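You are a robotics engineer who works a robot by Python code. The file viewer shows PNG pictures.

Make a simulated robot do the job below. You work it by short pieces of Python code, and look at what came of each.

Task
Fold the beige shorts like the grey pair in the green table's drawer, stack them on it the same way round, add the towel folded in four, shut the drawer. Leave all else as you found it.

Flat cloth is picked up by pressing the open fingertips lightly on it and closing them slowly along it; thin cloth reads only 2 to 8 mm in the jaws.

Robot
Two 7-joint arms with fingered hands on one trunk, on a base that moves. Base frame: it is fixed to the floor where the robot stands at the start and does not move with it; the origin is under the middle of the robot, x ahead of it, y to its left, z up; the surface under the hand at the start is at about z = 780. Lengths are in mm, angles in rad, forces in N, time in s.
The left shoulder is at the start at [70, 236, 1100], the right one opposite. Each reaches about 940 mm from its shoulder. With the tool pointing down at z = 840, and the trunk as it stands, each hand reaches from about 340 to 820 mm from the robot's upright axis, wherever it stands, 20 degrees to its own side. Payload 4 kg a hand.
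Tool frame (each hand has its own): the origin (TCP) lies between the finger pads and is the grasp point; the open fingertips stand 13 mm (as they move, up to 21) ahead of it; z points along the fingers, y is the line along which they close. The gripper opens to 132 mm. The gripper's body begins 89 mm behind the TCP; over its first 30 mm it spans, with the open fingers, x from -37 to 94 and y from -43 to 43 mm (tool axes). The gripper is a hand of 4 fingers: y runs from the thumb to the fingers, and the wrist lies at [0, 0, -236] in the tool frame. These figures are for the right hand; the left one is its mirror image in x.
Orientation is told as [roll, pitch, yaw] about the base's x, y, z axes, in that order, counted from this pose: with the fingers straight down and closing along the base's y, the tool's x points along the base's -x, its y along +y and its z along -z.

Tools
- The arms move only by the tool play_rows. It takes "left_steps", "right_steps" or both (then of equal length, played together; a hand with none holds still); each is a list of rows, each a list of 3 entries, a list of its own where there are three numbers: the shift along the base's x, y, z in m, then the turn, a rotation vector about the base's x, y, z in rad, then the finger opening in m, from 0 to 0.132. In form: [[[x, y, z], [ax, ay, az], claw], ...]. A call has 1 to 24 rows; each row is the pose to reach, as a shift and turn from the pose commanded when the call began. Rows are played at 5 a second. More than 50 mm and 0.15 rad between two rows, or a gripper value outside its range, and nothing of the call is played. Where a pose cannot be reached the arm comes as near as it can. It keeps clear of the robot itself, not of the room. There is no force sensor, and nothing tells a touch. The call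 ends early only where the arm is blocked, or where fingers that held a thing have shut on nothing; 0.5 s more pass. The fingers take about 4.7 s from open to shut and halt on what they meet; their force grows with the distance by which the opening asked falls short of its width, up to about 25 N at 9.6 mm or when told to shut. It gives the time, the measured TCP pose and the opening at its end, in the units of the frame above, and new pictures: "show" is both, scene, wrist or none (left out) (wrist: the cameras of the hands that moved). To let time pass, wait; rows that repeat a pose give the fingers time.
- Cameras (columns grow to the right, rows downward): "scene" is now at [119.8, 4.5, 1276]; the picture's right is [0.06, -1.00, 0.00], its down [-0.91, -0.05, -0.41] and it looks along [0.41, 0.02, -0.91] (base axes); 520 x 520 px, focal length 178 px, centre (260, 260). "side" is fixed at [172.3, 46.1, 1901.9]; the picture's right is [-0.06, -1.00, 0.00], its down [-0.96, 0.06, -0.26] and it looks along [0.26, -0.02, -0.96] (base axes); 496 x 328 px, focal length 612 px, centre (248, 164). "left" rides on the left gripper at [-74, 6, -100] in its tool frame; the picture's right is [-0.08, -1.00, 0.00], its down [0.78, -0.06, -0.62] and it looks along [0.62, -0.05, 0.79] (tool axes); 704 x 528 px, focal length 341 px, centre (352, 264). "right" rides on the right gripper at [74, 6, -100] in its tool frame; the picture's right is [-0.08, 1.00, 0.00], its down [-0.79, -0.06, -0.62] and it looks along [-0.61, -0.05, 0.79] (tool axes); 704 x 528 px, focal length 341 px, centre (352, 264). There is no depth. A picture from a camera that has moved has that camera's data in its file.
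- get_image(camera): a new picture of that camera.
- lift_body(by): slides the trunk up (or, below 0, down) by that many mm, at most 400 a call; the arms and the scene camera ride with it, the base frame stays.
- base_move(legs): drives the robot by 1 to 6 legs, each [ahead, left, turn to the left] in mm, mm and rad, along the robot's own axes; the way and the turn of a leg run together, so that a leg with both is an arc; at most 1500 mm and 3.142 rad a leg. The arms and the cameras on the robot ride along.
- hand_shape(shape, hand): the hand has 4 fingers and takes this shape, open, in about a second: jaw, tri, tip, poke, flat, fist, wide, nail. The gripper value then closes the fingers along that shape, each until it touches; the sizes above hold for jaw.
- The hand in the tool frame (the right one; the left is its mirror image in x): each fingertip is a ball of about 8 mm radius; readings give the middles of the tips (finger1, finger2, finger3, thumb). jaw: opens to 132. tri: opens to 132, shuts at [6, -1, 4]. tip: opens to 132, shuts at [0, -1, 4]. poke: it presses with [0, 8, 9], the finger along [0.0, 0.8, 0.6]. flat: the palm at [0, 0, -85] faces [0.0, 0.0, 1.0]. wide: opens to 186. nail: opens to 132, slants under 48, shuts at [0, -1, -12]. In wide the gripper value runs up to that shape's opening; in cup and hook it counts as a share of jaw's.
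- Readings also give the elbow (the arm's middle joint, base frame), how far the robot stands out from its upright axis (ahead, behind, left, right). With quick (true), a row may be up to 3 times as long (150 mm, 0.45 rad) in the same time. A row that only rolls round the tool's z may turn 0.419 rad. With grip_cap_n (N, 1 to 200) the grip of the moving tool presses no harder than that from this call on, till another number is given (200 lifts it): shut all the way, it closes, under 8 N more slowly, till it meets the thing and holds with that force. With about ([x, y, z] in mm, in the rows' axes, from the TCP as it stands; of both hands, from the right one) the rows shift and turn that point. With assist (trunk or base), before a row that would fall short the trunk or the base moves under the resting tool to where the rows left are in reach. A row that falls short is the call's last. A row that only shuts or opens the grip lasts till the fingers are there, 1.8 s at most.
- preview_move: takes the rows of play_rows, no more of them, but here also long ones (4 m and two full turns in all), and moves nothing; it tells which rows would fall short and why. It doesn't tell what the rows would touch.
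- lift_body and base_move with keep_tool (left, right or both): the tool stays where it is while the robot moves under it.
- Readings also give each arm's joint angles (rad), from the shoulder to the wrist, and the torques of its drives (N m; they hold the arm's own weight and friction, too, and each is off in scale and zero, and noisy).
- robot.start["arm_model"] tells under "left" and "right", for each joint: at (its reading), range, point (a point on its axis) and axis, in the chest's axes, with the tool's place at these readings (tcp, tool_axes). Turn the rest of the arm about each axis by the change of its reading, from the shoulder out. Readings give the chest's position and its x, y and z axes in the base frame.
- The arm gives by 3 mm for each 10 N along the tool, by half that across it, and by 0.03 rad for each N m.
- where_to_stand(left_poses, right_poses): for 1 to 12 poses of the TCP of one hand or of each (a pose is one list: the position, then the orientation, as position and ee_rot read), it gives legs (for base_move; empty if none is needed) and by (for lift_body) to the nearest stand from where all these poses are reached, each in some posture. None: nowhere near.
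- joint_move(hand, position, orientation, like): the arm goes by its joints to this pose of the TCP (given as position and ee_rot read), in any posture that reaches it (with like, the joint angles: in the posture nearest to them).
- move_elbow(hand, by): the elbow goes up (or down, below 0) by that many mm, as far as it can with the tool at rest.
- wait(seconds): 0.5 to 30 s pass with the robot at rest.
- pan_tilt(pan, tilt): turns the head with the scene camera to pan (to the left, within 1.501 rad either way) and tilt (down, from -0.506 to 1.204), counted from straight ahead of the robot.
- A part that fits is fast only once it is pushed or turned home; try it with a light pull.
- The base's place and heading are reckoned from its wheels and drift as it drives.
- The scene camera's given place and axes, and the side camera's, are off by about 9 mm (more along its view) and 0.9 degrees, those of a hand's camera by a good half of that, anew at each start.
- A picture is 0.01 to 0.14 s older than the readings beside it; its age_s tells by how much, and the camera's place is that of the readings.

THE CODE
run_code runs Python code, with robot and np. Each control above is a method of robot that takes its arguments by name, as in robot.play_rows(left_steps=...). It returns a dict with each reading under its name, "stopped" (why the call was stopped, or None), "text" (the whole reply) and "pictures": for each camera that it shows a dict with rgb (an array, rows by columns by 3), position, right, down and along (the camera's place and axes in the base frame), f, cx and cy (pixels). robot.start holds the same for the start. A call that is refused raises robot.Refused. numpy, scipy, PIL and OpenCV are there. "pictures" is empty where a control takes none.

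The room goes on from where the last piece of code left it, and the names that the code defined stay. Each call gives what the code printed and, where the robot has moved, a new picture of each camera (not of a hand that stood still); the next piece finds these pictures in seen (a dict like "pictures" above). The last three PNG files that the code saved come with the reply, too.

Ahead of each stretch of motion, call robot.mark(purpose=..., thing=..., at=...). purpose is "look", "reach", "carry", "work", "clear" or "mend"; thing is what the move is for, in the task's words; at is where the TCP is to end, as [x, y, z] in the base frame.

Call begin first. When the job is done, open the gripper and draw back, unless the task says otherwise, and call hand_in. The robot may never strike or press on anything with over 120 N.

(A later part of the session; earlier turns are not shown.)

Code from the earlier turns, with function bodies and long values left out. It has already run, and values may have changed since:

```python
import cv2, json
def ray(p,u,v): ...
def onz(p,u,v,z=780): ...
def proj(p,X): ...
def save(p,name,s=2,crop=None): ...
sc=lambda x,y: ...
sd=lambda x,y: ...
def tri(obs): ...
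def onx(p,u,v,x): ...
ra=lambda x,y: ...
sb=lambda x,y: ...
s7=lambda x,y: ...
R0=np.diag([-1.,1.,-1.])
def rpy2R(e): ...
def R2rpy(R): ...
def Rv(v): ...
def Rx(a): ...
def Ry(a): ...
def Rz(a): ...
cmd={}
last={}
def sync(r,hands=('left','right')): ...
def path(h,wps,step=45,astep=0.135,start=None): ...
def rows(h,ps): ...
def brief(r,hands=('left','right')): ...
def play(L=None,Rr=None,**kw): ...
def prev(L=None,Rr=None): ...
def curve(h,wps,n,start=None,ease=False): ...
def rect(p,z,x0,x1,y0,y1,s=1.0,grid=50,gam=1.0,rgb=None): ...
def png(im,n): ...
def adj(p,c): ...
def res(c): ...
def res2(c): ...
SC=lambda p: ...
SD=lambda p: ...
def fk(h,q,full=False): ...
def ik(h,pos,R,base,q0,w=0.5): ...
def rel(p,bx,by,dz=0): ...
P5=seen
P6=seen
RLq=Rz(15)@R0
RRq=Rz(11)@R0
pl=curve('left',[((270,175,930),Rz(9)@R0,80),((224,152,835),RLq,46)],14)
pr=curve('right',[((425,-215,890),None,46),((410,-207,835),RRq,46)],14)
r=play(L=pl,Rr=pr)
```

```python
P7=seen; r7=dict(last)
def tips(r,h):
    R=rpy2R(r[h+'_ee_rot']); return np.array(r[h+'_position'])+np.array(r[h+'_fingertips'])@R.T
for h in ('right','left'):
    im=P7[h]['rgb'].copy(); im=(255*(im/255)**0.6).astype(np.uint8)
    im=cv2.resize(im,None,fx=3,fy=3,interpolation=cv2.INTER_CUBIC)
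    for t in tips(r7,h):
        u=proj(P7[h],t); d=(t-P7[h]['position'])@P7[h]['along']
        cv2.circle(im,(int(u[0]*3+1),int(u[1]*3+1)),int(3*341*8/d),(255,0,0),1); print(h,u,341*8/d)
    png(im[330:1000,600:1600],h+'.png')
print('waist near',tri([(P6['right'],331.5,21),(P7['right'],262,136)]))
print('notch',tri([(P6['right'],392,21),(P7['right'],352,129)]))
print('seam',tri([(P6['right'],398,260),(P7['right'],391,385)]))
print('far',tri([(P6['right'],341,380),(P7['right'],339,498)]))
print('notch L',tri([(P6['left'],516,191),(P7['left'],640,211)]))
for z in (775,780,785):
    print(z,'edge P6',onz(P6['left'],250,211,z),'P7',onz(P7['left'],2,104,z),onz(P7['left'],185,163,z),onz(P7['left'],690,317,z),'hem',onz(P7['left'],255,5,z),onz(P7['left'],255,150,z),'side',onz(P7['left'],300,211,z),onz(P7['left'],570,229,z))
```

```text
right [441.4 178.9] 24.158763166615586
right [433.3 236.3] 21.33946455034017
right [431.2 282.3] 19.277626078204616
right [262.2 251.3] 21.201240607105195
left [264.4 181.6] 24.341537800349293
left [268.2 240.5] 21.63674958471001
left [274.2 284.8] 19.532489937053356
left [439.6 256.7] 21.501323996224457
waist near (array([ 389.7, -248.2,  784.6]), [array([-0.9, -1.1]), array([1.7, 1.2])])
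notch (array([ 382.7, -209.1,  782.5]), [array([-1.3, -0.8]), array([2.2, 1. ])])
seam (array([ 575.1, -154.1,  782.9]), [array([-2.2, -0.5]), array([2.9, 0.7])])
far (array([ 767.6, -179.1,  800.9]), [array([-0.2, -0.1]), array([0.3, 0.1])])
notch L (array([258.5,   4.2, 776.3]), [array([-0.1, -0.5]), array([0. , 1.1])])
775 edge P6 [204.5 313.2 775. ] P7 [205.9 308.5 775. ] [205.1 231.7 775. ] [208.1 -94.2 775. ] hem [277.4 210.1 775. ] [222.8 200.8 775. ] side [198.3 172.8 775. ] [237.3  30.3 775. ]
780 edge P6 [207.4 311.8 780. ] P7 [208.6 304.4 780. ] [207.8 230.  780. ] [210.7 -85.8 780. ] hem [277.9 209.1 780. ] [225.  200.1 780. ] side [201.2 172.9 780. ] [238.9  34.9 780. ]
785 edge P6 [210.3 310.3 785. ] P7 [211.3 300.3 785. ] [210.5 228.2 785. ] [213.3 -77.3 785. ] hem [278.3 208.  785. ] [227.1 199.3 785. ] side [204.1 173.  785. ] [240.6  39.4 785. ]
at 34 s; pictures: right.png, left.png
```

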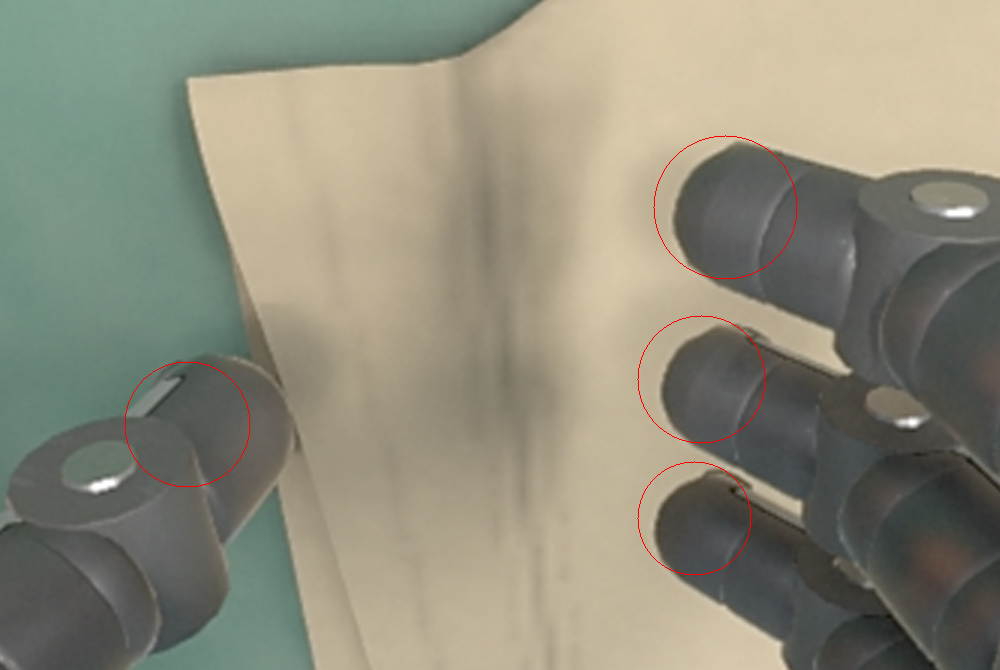

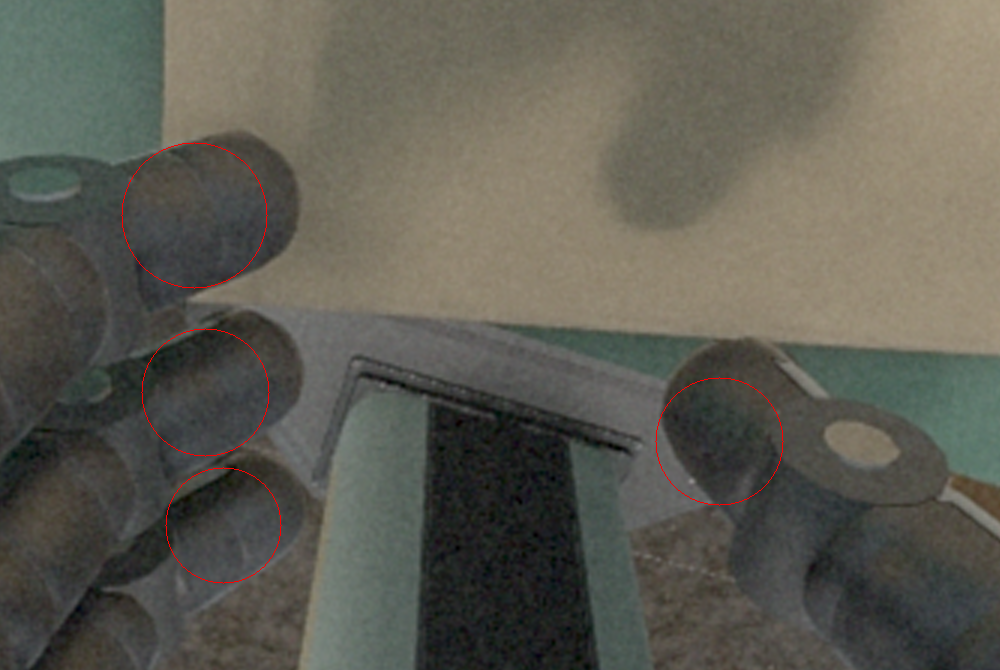

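```python
def adj2(p,du,dv):
    q=dict(p); q['cx']=p['cx']+du; q['cy']=p['cy']+dv; return q
HC={'right':lambda p:adj2(p,7,1),'left':lambda p:adj2(p,5,-5)}
gL=np.array([223,152,791.]); gR=np.array([404,-205,791.])
pl=path('left',[((223,152,806),RLq,46,2),(gL,RLq,46,3)])
pr=path('right',[((404,-205,806),RRq,46,2),(gR,RRq,46,3)])
r=play(L=pl,Rr=pr)
print(r['left_fingertips'],r['right_fingertips'])
```

```text
t 35.7 stopped None base [-98.3, -7.0, 0.008] chest z 1200.6
  left [221.9, 151.9, 796.6] [0.002, -0.011, 0.264] gap 47.4 q [1.777, 0.553, -2.201, 2.407, -1.086, -0.26, -1.15] elbow [277.0, 390.9, 1246.0] tq [13.14, -2.23, 2.82, 1.05, 0.27, -0.04, -0.24]
  right [403.3, -204.7, 794.1] [0.0, -0.002, 0.194] gap 46.2 q [1.731, 0.632, -2.101, 1.831, -1.115, 0.014, 0.983] elbow [271.8, -424.0, 1231.9] tq [18.61, -0.49, 5.33, -0.38, 0.18, -0.53, -0.03]
[[-22.8, 31.1, 5.8], [0.4, 31.5, 5.5], [22.3, 30.7, 5.6], [0.4, -33.4, 3.2]] [[23.1, 31.6, 4.9], [0.6, 30.4, 5.2], [-22.8, 31.3, 5.4], [0.0, -33.8, 2.9]]
at 36 s; pictures: scene, right, left, side
```

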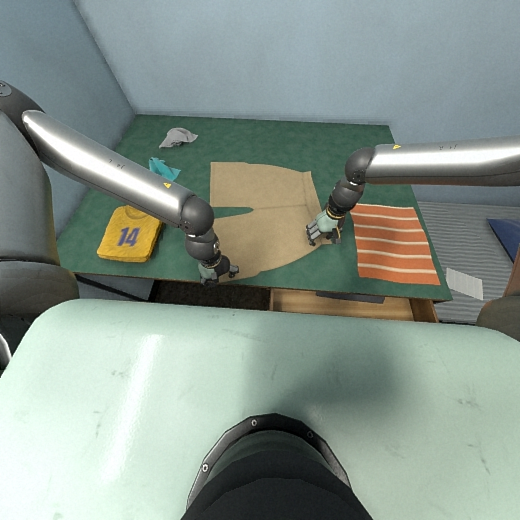

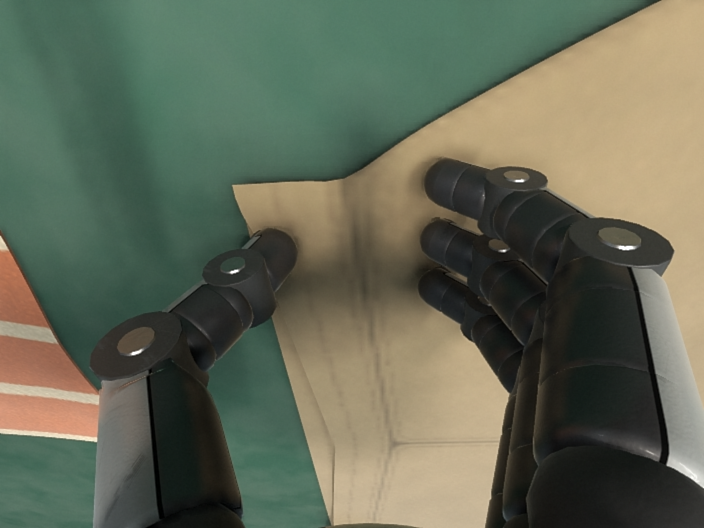

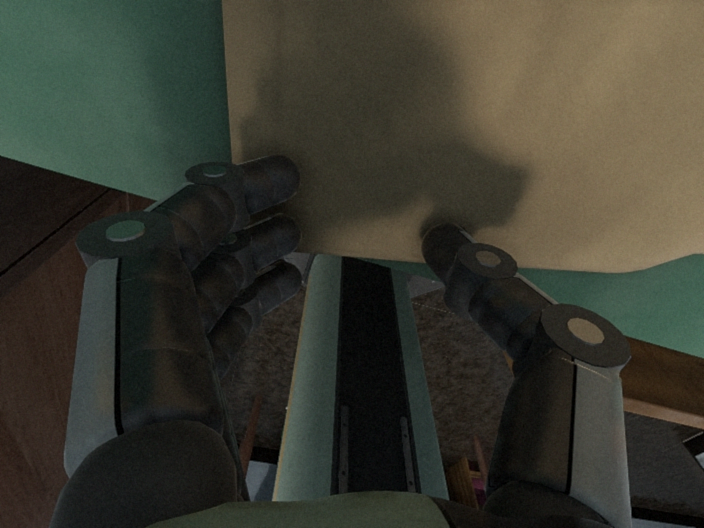

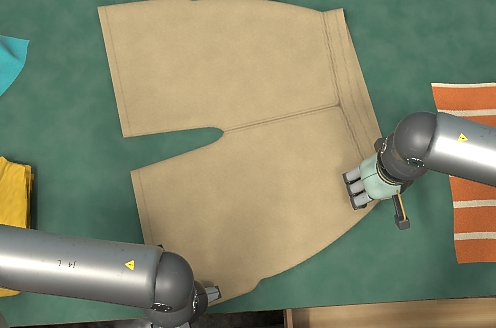

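```python
robot.mark(purpose="work",thing="beige shorts",at=[401,-187,793])
def pinch(h,R,z,shift,g0=46,gs=None):
    p=cmd[h][0].copy(); p[2]=z
    gs=gs or list(np.arange(g0-5.5,9,-5.5))+[0,0,0]
    return [(p+R[:,1]*shift*min(1,(g0-(g if i<len(gs)-3 else [5,0,0][i-len(gs)+3]))/g0),R,g) for i,g in enumerate(gs)]
pl=pinch('left',RLq,794,-18); pr=pinch('right',RRq,792,18)
r=play(L=pl,Rr=pr)
print(r['left_fingertips'],r['right_fingertips'])
```

```text
t 38.0 stopped None base [-98.3, -6.9, 0.008] chest z 1200.4
  left [226.1, 135.6, 797.5] [0.004, -0.005, 0.262] gap 2.4 q [1.768, 0.499, -2.171, 2.379, -1.094, -0.232, -1.115] elbow [285.9, 374.1, 1246.0] tq [14.8, -1.87, 5.44, 1.51, 1.16, -0.2, -0.2]
  right [399.8, -186.5, 793.9] [-0.002, -0.002, 0.194] gap 0.0 q [1.721, 0.595, -2.082, 1.841, -1.126, 0.003, 1.03] elbow [279.2, -413.0, 1231.1] tq [19.49, -0.38, 5.97, 0.85, -0.22, -0.08, -0.03]
[[-23.3, -0.3, 1.6], [-0.1, 13.7, 5.7], [23.4, -2.3, 0.5], [-0.2, 3.0, -4.4]] [[23.1, 7.5, 5.4], [0.1, 9.0, 5.0], [-23.0, 6.1, 4.6], [0.7, -7.1, 2.8]]
at 38 s; pictures: scene, right, left, side
```

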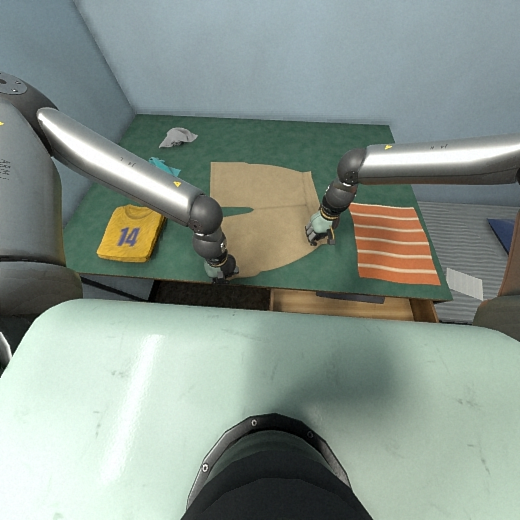

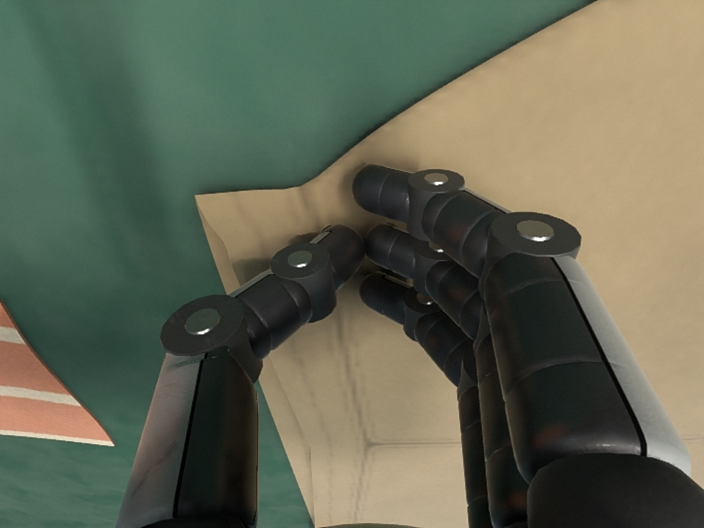

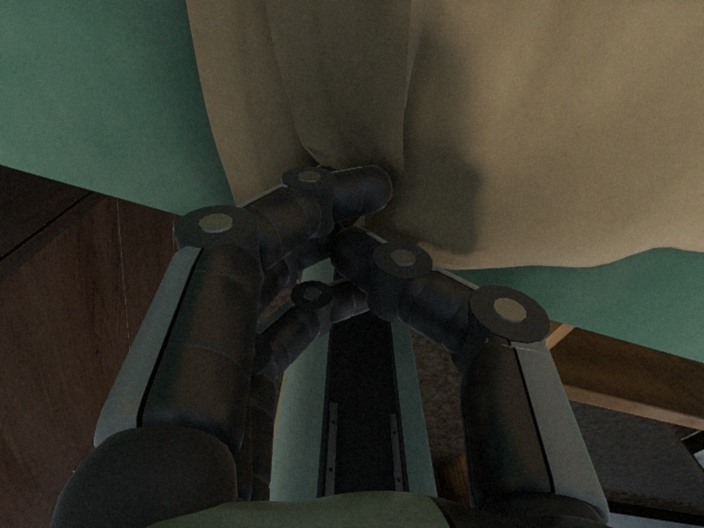

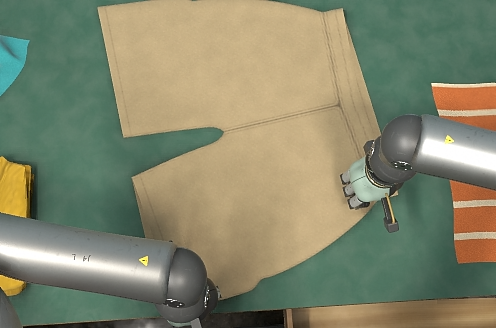

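```python
P8=seen
def avg(cam,n=4):
    ps=[robot.get_image(camera=cam)['pictures'][cam] for _ in range(n)]
    p=dict(ps[-1]); p['rgb']=np.mean([q['rgb'].astype(float) for q in ps],0).astype(np.uint8); return p
def zoom(p,name,crop,s=3,gam=0.6):
    save((255*(p['rgb']/255)**gam).astype(np.uint8),name,s,crop)
zoom(avg('left'),'a.png',(170,60,520,360),3.2,0.5)
zoom(avg('right'),'b.png',(170,100,520,380),3,0.7)
```

```text
at 38 s; pictures: a.png, b.png
```

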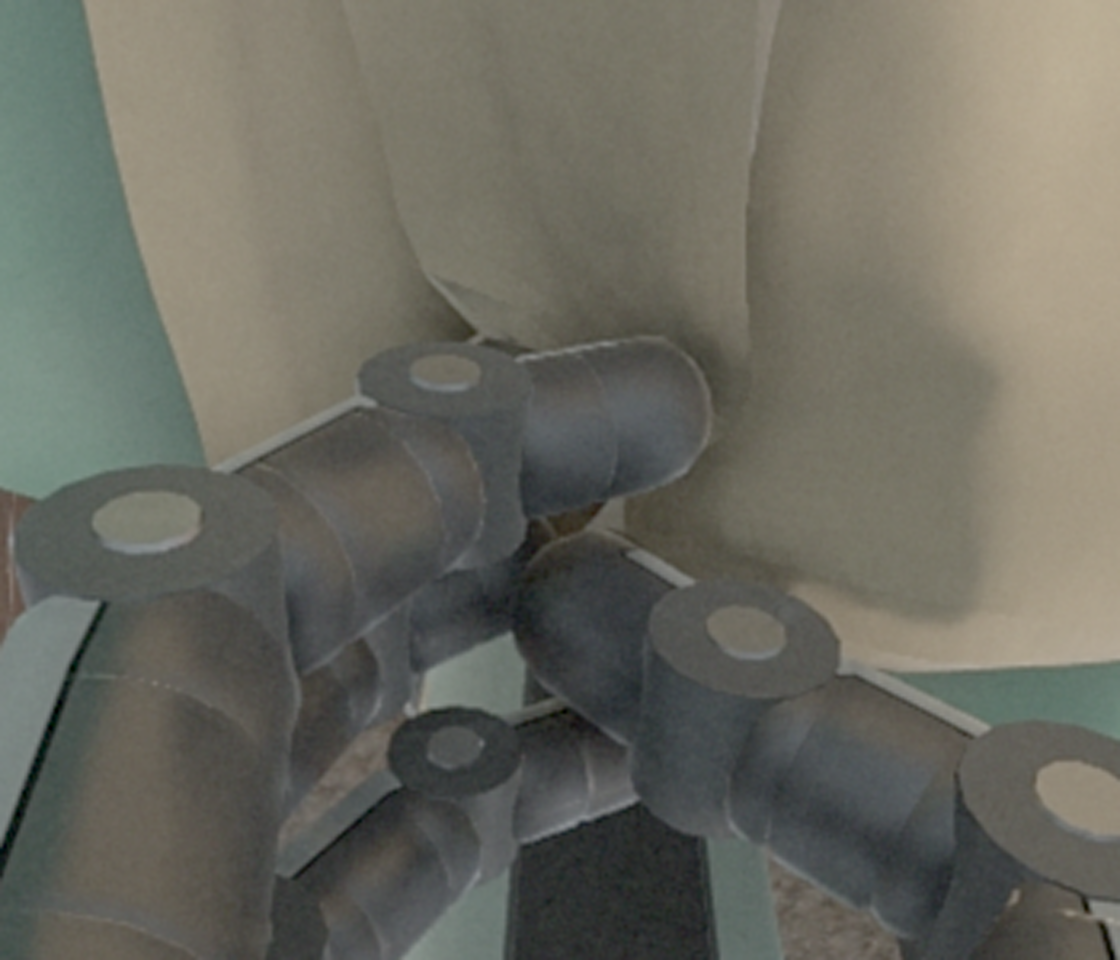

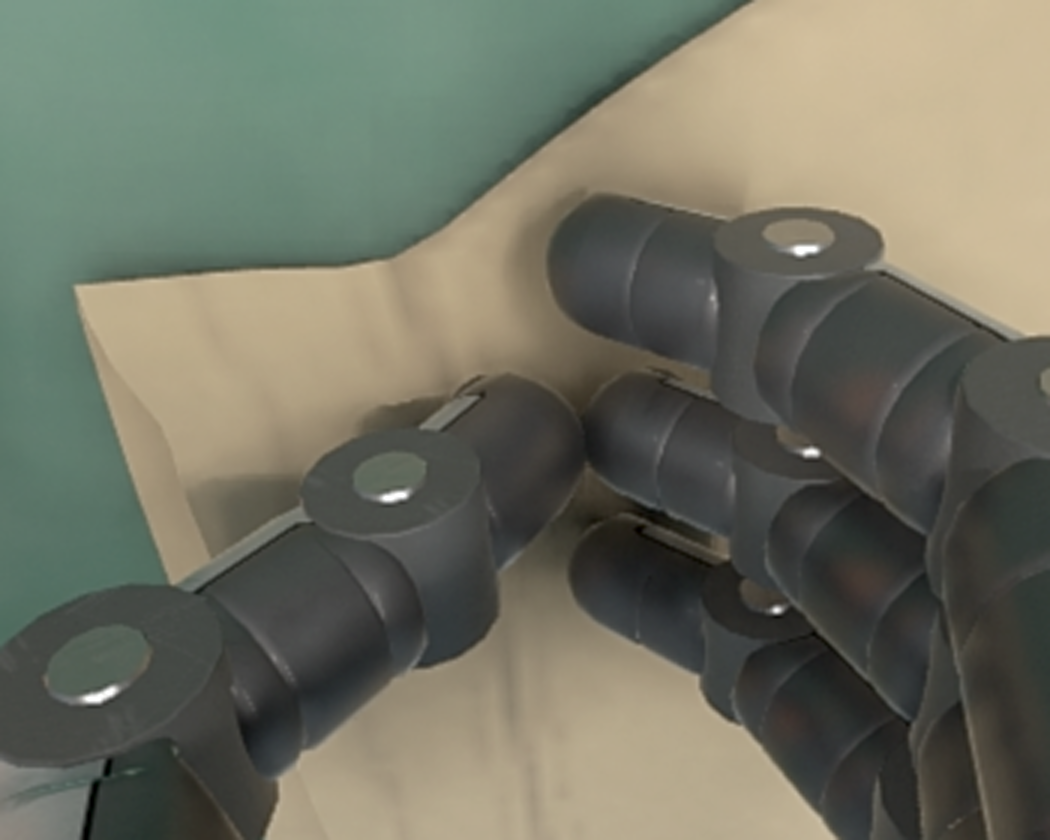

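```python
robot.mark(purpose="mend",thing="beige shorts",at=[406,-196,792])
def lean(R,deg):  # thumb side lower
    return Rv(R[:,0]*np.radians(-deg))@R
t=lean(RRq,5); print('thumb z',(t@np.array([0,-33,0]))[2])
pl=path('left',[(cmd['left'][0]+[8,0,32],None,0,4)])
p0=cmd['right'][0]
pr=path('right',[(p0+[0,0,12],None,0,1),((406,-196,804),lean(RRq,2.2),62,10)])
r=play(L=pl,Rr=pr)
print(r['left_fingertips'],r['right_fingertips'])
```

```text
thumb z -2.876139510672721
t 40.7 stopped None base [-98.3, -6.9, 0.008] chest z 1198.9
  left [234.6, 134.5, 827.3] [0.0, -0.002, 0.262] gap 0.0 q [1.843, 0.529, -2.121, 2.41, -1.122, -0.14, -1.101] elbow [276.9, 382.1, 1268.2] tq [16.16, -1.6, 5.55, 1.36, 0.12, -0.09, -0.18]
  right [405.1, -195.9, 803.9] [0.036, -0.002, 0.194] gap 42.9 q [1.756, 0.639, -2.098, 1.845, -1.101, 0.049, 0.99] elbow [270.0, -426.1, 1238.1] tq [20.12, -0.49, 6.89, 0.48, 0.06, -0.1, -0.04]
[[-22.9, -7.2, -0.9], [0.0, 12.8, 7.6], [23.6, -7.8, -1.2], [0.2, 4.1, -1.7]] [[24.1, 30.1, 4.4], [0.2, 29.7, 5.1], [-23.3, 29.8, 5.0], [-0.1, -30.9, 4.5]]
at 41 s; pictures: scene, right, left, side
```

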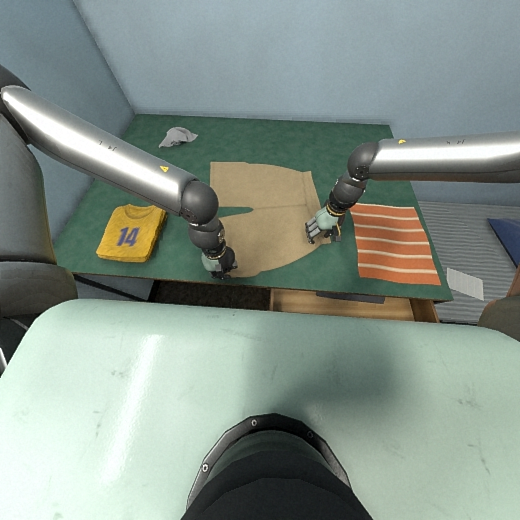

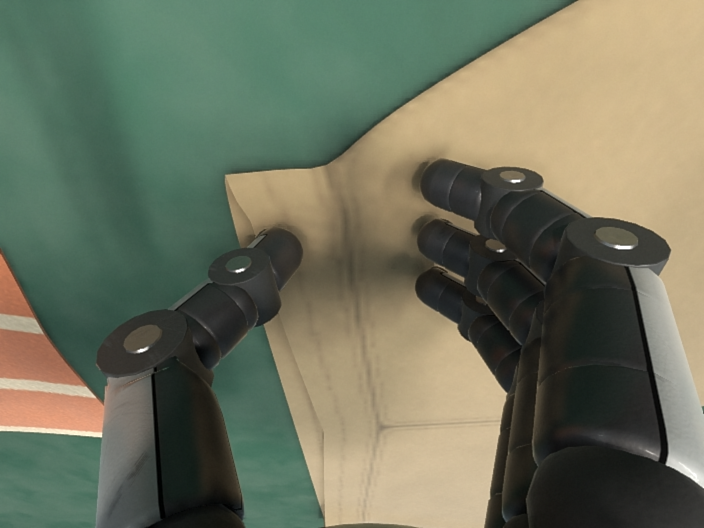

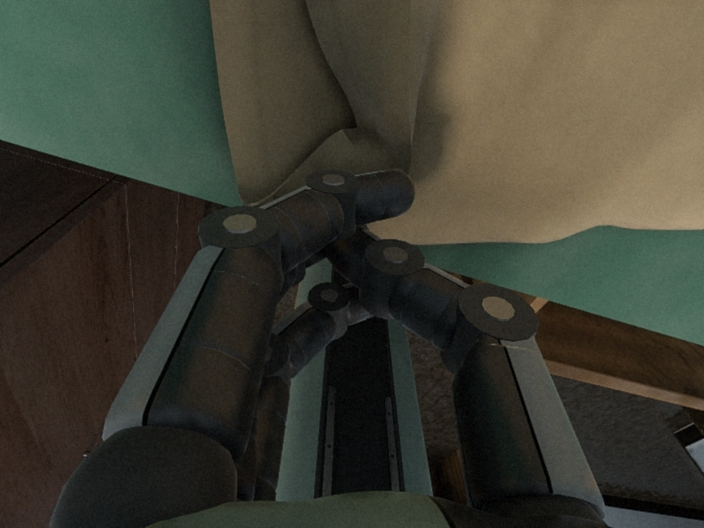

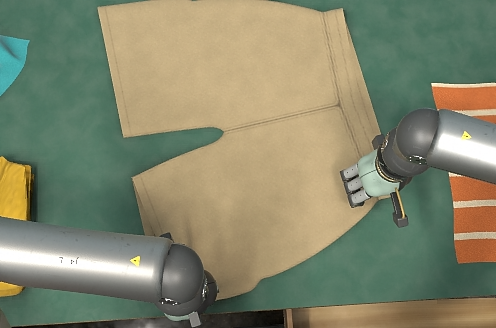

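```python
P9=seen
a=avg('left')
zoom(a,'a.png',(170,40,520,340),3.2,0.5)
for q in [(215,10),(232,200),(450,268),(590,266),(670,248)]:
    X=onz(P8['left'],*q,783); print(q,X,proj(a,X))
rr=robot.get_image(camera='right'); print(rr.keys()); zoom(rr['pictures']['right'],'b.png',(170,100,520,380),3,0.7)
```

```text
(215, 10) [279.7 193.9 783. ] [235.8  34.2]
(232, 200) [224.  182.3 783. ] [245.  184.5]
(450, 268) [222.6  90.5 783. ] [426.4 242.9]
(590, 266) [243.4  35.2 783. ] [543.2 241. ]
(670, 248) [261.7  11.5 783. ] [607.8 225.1]
dict_keys(['stopped', 'text', 'taken', 'pictures'])
at 41 s; pictures: a.png, b.png
```

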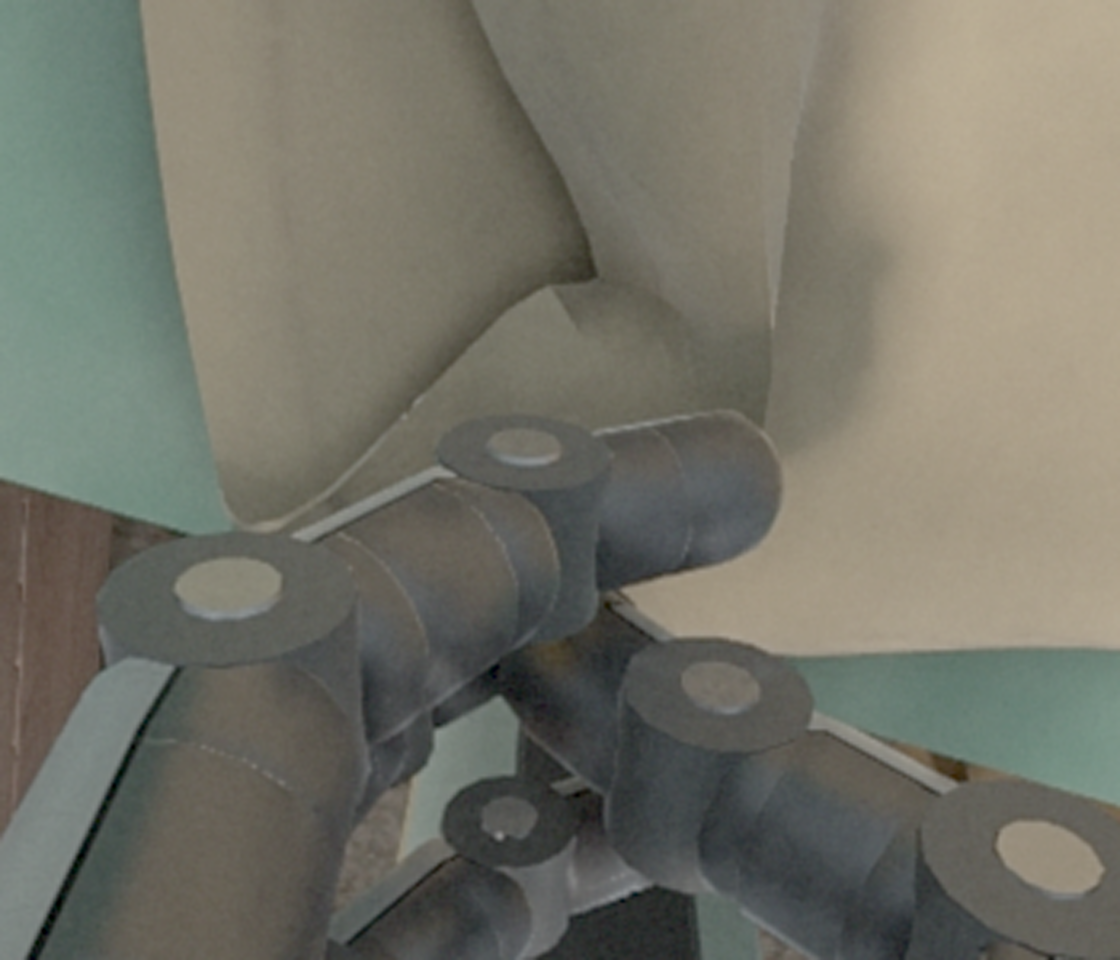

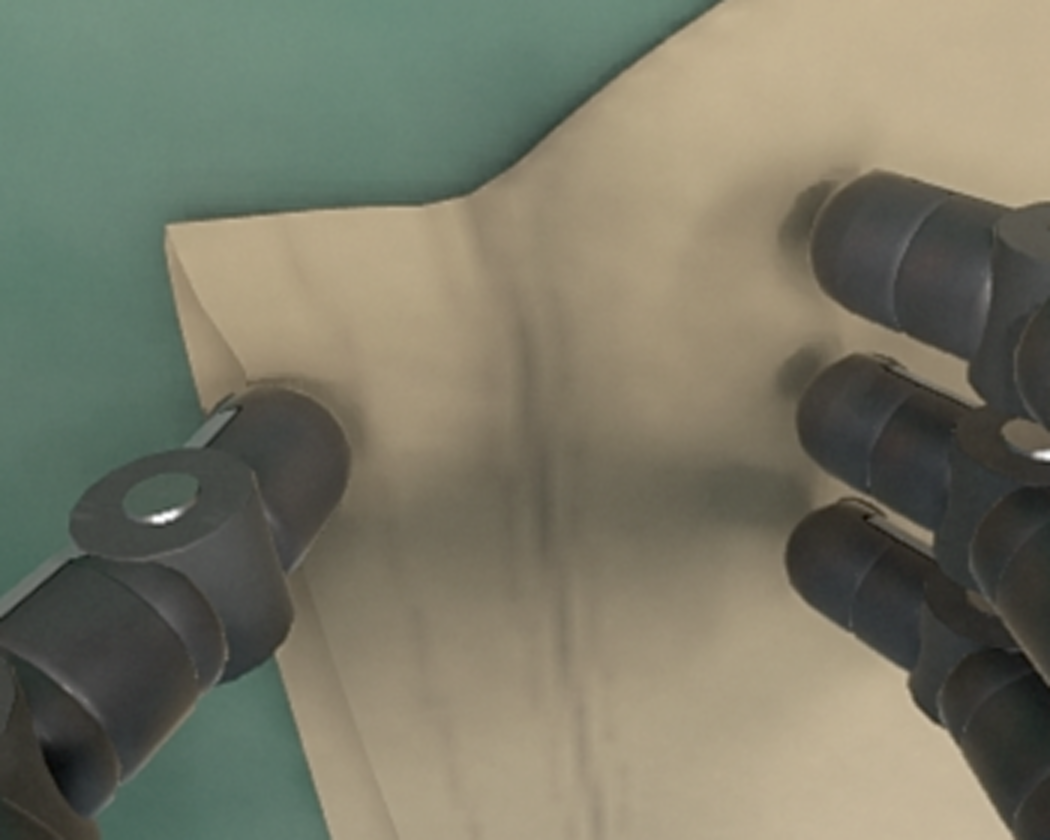

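```python
for q in [(355,127),(342,130),(411,170),(415,100),(428,40),(318,40),(245,203),(213,40),(305,0),(400,244)]:
    print(q,onz(HC['left'](a),*q,783),onz(HC['left'](a),*q,800))
png(rect(HC['left'](a),785,180,400,20,260,4,grid=20,gam=0.5),'a.png')
png(rect(SD(P9['side']),782,150,600,-300,350,1.8),'b.png')
```

```text
(355, 127) [261.6 145.3 783. ] [266.5 146.9 800. ]
(342, 130) [258.7 149.9 783. ] [263.9 151.  800. ]
(411, 170) [252.3 115.7 783. ] [258.3 120.9 800. ]
(415, 100) [279.1 126.5 783. ] [281.9 130.4 800. ]
(428, 40) [298.7 130.7 783. ] [299.2 134.1 800. ]
(318, 40) [285.7 167.6 783. ] [287.7 166.6 800. ]
(245, 203) [211.2 182.7 783. ] [222.1 179.9 800. ]
(213, 40) [273.2 202.8 783. ] [276.7 197.6 800. ]
(305, 0) [295.2 174.7 783. ] [296.1 172.9 800. ]
(400, 244) [213.8 104.  783. ] [224.4 110.5 800. ]
at 41 s; pictures: a.png, b.png
```

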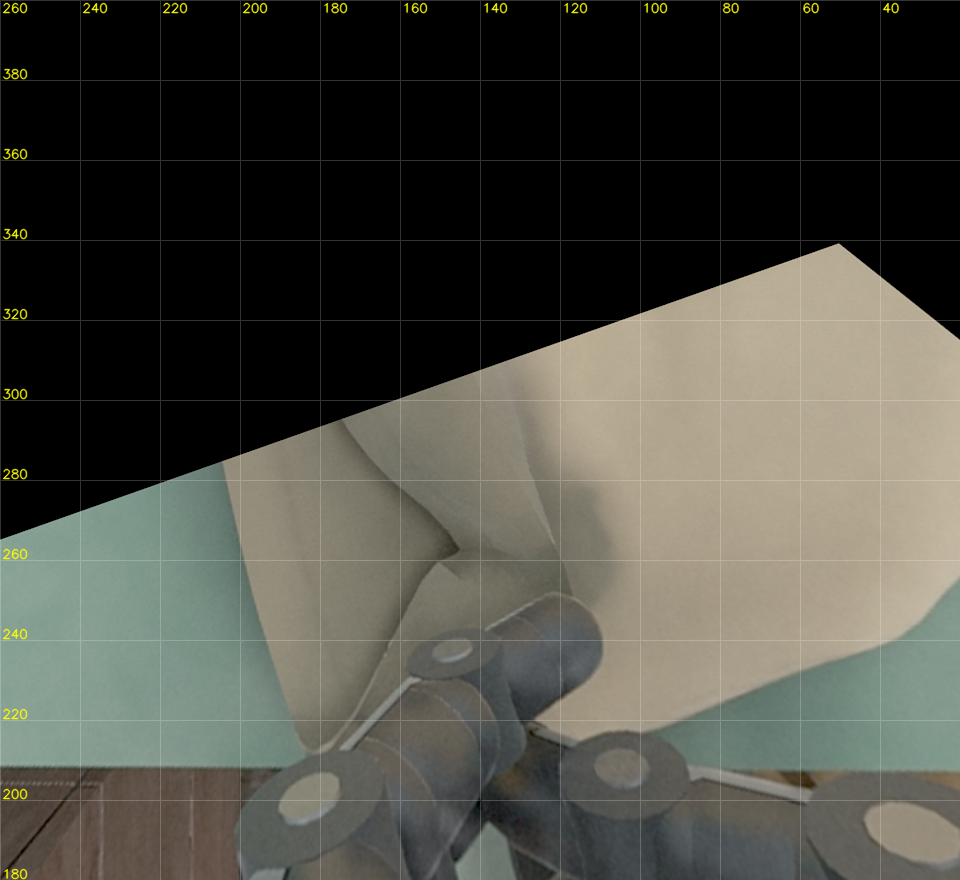

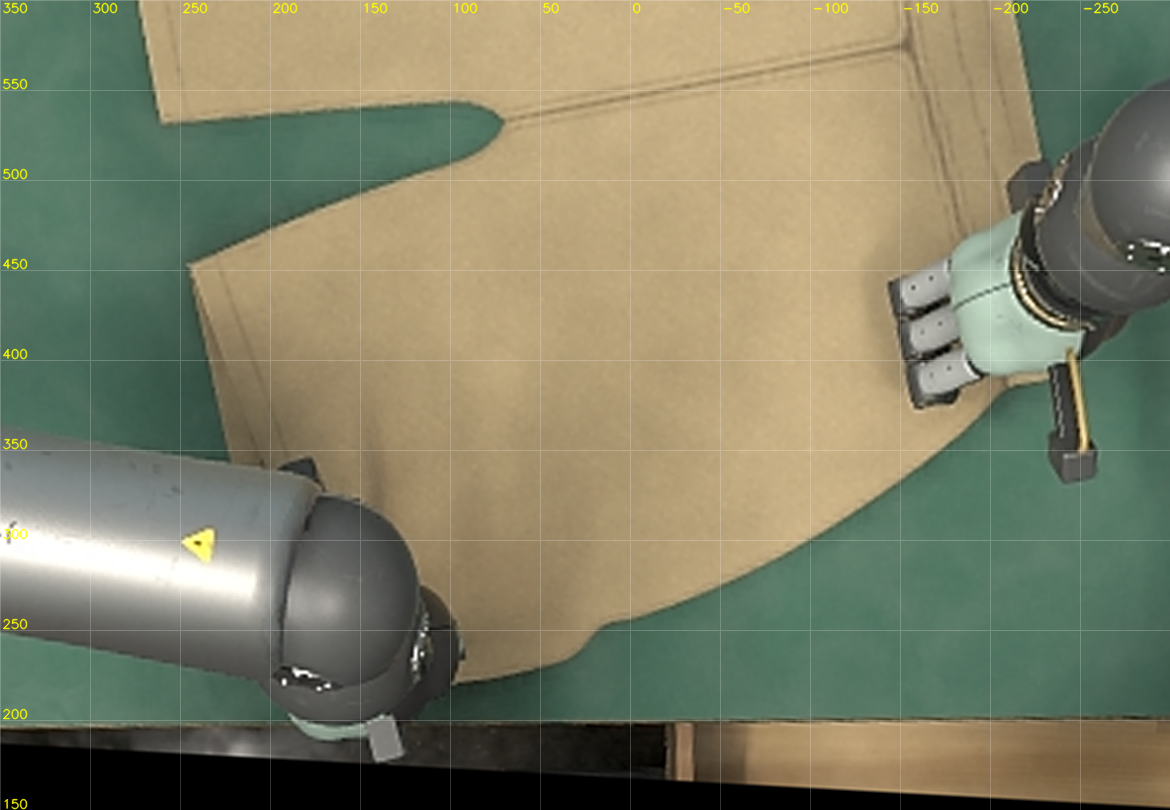

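```python
gL=np.array([239,153,794.]); gR=np.array([413,-212,791.])
# open first (hands are clear above the cloth), shifting on the way
pl=path('left',[((237,145,826),RLq,80,1)]); pr=path('right',[((410,-205,812),lean(RRq,2),80,1)])
pl=[pl[0]]*12+path('left',[((239,153,812),lean(RLq,.5),80,3),(gL,None,80,4)],start=pl[0])
pr=[pr[0]]*12+path('right',[((413,-212,806),lean(RRq,2),80,3),(gR,None,80,4)],start=pr[0])
r=play(L=pl,Rr=pr)
print(r['left_fingertips'],r['right_fingertips'])
```

```text
t 45.2 stopped None base [-98.3, -6.9, 0.008] chest z 1200.9
  left [237.5, 152.7, 796.6] [0.004, -0.005, 0.262] gap 78.6 q [1.782, 0.565, -2.196, 2.361, -1.08, -0.225, -1.203] elbow [275.0, 395.1, 1247.2] tq [14.91, -1.46, 4.32, 1.92, 0.04, -0.22, -0.16]
  right [412.4, -211.3, 792.9] [0.033, -0.004, 0.194] gap 78.3 q [1.733, 0.658, -2.112, 1.803, -1.082, 0.04, 0.93] elbow [266.8, -432.0, 1231.8] tq [19.23, -1.09, 6.05, 0.31, 0.0, 0.01, 0.0]
[[-22.5, 47.9, 5.6], [-0.4, 47.7, 5.0], [22.9, 47.9, 4.5], [-0.5, -49.1, 3.3]] [[23.5, 47.6, 5.1], [-0.4, 47.4, 5.2], [-22.4, 47.6, 4.6], [-0.1, -49.1, 3.3]]
at 45 s; pictures: scene, right, left, side
```

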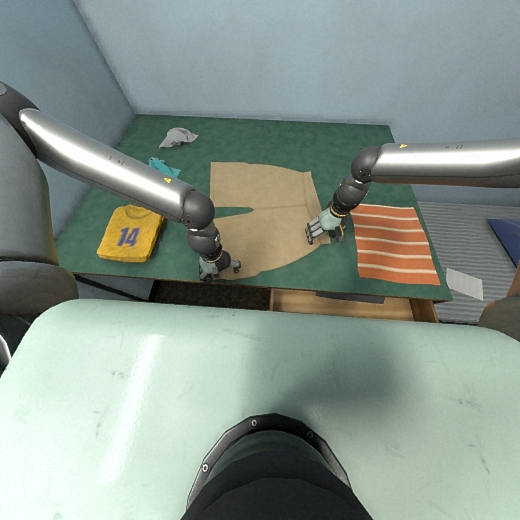

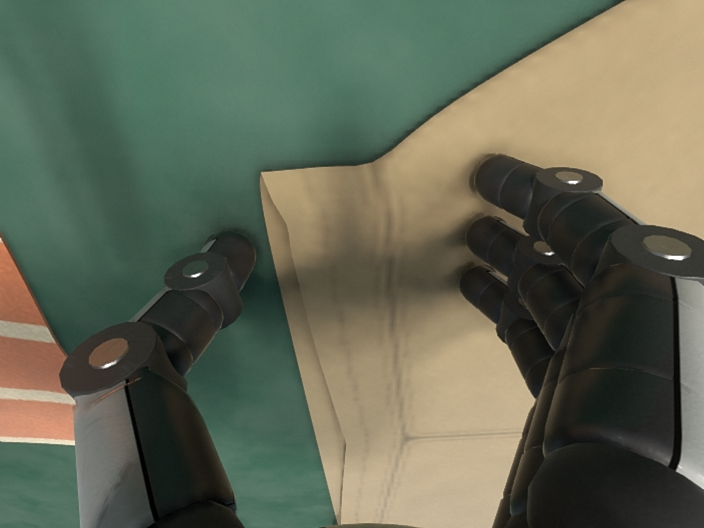

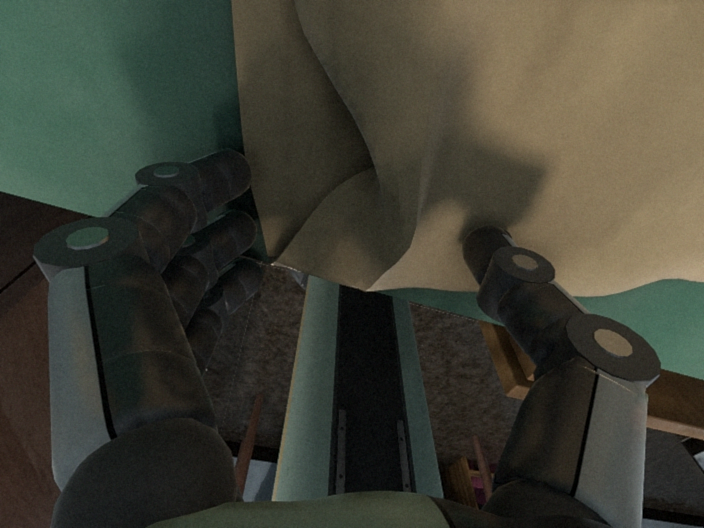

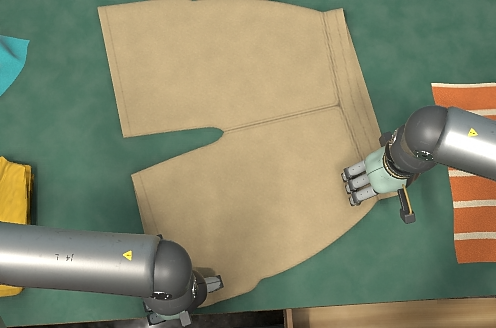

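```python
robot.mark(purpose="work",thing="beige shorts",at=[410,-197,791])
def pinch(h,R,z,shift,g0,t0,t1,step=5.0):
    p=cmd[h][0].copy(); p[2]=z
    gs=list(np.arange(g0-step,11.9,-step)); out=[]
    for g,f in [(g,g) for g in gs]+[(0,7),(0,2),(0,0),(0,0)]:
        s=(g0-f)/g0
        out.append((p+R[:,1]*shift*s,lean(R,t0+(t1-t0)*s**1.5),g))
    return out
pl=pinch('left',RLq,794,-5,80,0.5,3); pr=pinch('right',RRq,790.5,15,80,2,5)
r=play(L=pl,Rr=pr)
print(r['left_fingertips'],r['right_fingertips'])
```

```text
t 49.1 stopped None base [-98.3, -7.0, 0.008] chest z 1200.8
  left [239.1, 148.1, 796.8] [0.052, -0.005, 0.262] gap 10.5 q [1.78, 0.496, -2.18, 2.334, -1.119, -0.185, -1.148] elbow [285.9, 373.0, 1248.8] tq [15.21, -1.9, 4.46, 2.05, 0.09, 0.18, -0.17]
  right [409.9, -197.6, 792.7] [0.084, -0.002, 0.194] gap 6.6 q [1.716, 0.667, -2.089, 1.805, -1.061, 0.061, 0.927] elbow [266.0, -433.8, 1228.0] tq [17.12, -0.86, 5.2, 1.13, 0.05, 0.14, -0.07]
[[-23.4, 8.1, 1.6], [-0.6, 14.2, 5.4], [22.9, 8.1, 3.0], [-0.1, -6.3, -1.2]] [[23.3, 3.8, 1.5], [0.1, 14.5, 4.8], [-23.1, 5.1, 3.1], [-0.3, -3.5, -0.8]]
at 49 s; pictures: scene, right, left, side
```

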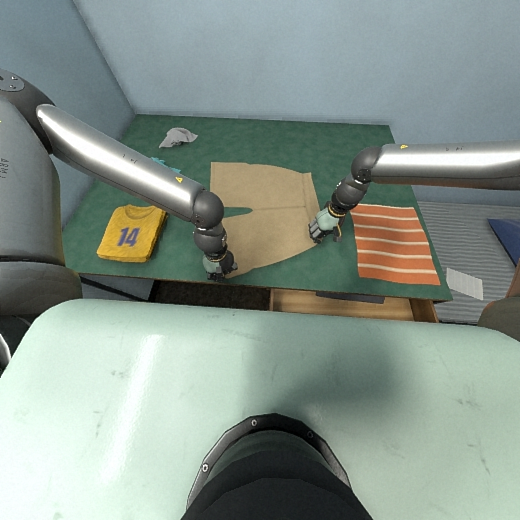

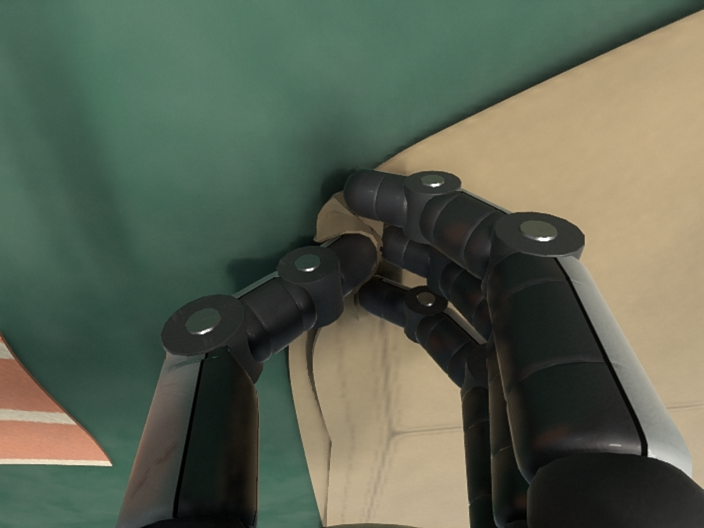

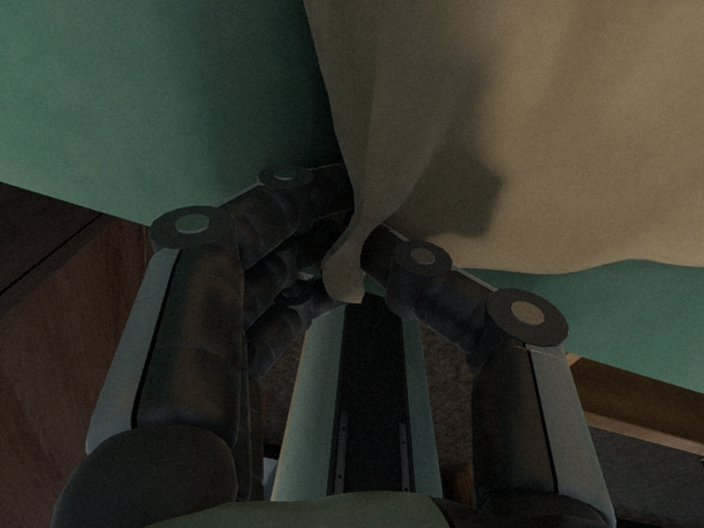

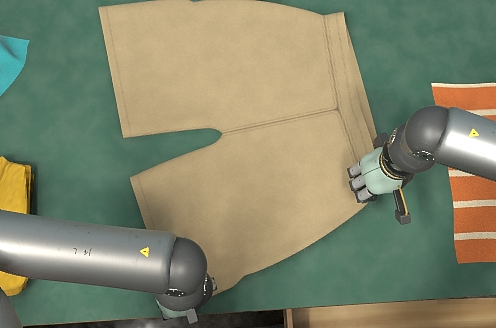

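```python
P10=seen
sp=SD(P10['side'])
c1=onz(sp,221,132,782); c2=onz(sp,337,109,782); print(c1,c2,'far corners',onz(sp,98.5,7,782),onz(sp,344,12,784),onz(sp,123,137,782))
U=(c1-c2)/np.linalg.norm(c1-c2); W=np.array([U[1],-U[0],0]); print(np.round(U,3).tolist(),np.round(W,3).tolist())
G={h:np.array(last[h+'_position']) for h in ('left','right')}
Rad={h:-(G[h]-c2)@W for h in G}; print(Rad,{h:(G[h]-c2)@U for h in G})
def arc(h,th,k=0.86,sin_=0):
    R_=Rad[h]; return G[h]+W*R_*(1-np.cos(th))+np.array([0,0,k*R_*np.sin(th)])+U*sin_
n=11; pl=[];pr=[]
for i in range(1,n+1):
    s=(1-np.cos(np.pi*i/n))/2*0.6+0.4*i/n
    pl.append((arc('left',s*np.arccos(88/Rad['left']),sin_=-9*min(1,2*s)),lean(Rz(15-3*s)@R0,3*(1-s)),0))
    pr.append((arc('right',s*np.arccos(88/Rad['right']),sin_=6*min(1,2*s)),lean(RRq,5*(1-s)),0))
r=prev(L=pl,Rr=pr)
if 'every row' in r['text']:
    robot.mark(purpose="work",thing="beige shorts",at=pl[-1][0].tolist())
    r=play(L=pl,Rr=pr)
```

```text
[531.8  74.5 782. ] [ 566.  -150.1  782. ] far corners [809.4 309.4 782. ] [ 770.2 -182.9  784. ] [532.  260.6 782. ]
[-0.151, 0.989, 0.0] [0.989, 0.151, 0.0]
{'left': np.float64(278.2522811553163), 'right': np.float64(161.43283632210785)} {'left': np.float64(343.9753486824488), 'right': np.float64(-23.494850529488584)}
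every row is in reach
left fingertips at the last pose, as now bent (base frame): [[448.0, 180.0, 1022.0], [424.0, 182.0, 1020.0], [403.0, 169.0, 1022.0], [428.0, 163.0, 1025.0]]
right fingertips at the last pose, as now bent (base frame): [[458.0, -181.0, 908.0], [478.0, -166.0, 905.0], [503.0, -171.0, 907.0], [482.0, -184.0, 911.0]]
t 54.0 stopped None base [-98.3, -7.0, 0.008] chest z 1199.2
  left [427.0, 167.9, 1024.8] [0.002, -0.002, 0.211] gap 1.8 q [2.264, 0.518, -2.117, 1.815, -1.264, 0.525, -1.723] elbow [224.0, 378.0, 1387.9] tq [19.32, -2.62, 7.01, -4.07, -0.12, -0.28, -0.12]
  right [481.4, -179.8, 909.9] [-0.004, 0.0, 0.194] gap 0.0 q [1.911, 0.489, -2.028, 1.588, -1.274, 0.288, 0.887] elbow [283.0, -378.9, 1293.1] tq [22.12, -0.73, 6.95, -1.54, -0.3, -0.19, -0.11]
at 54 s; pictures: scene, right, left, side
```

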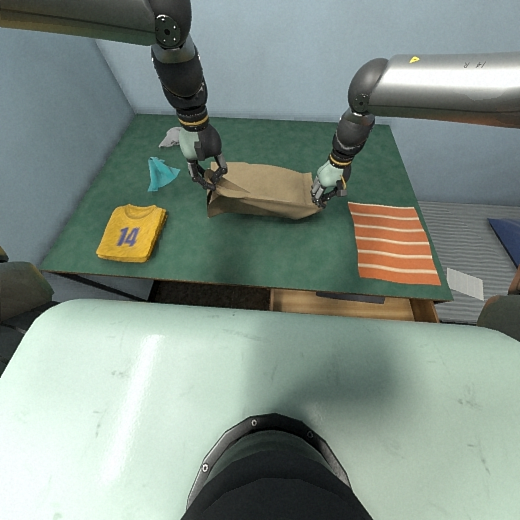

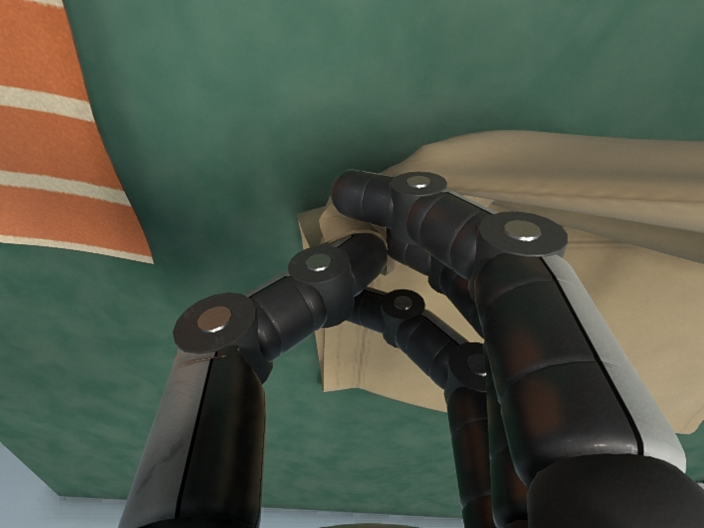

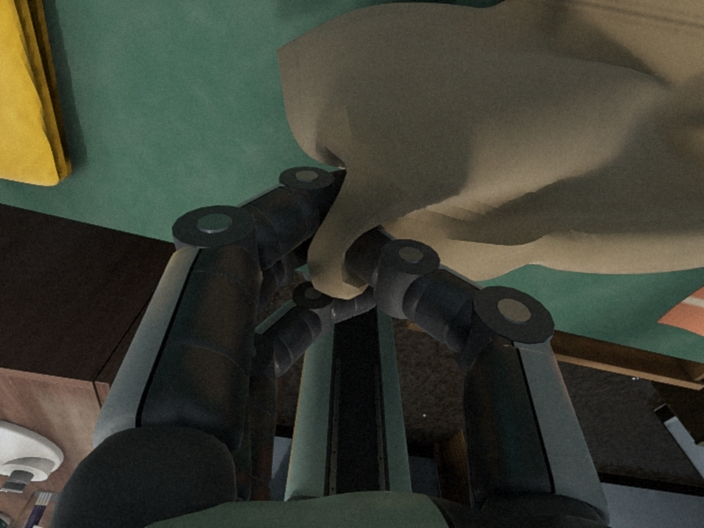

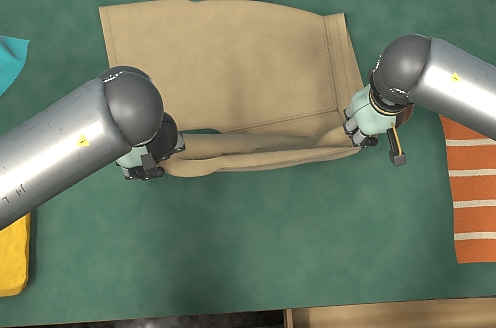

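```python
P11=seen
zoom(avg('scene'),'a.png',(180,130,370,240),6,0.8)
zoom(avg('side'),'b.png',(110,80,410,210),4,0.8)
print(last['left_fingertips'],last['right_fingertips'])
```

```text
[[-22.5, 1.9, 1.7], [-0.6, 16.4, 7.1], [23.2, -2.4, -0.3], [0.4, -2.2, -0.2]] [[23.3, -0.6, 1.4], [0.9, 17.4, 6.9], [-23.6, -4.6, -0.6], [0.6, 1.6, -0.9]]
at 55 s; pictures: a.png, b.png
```

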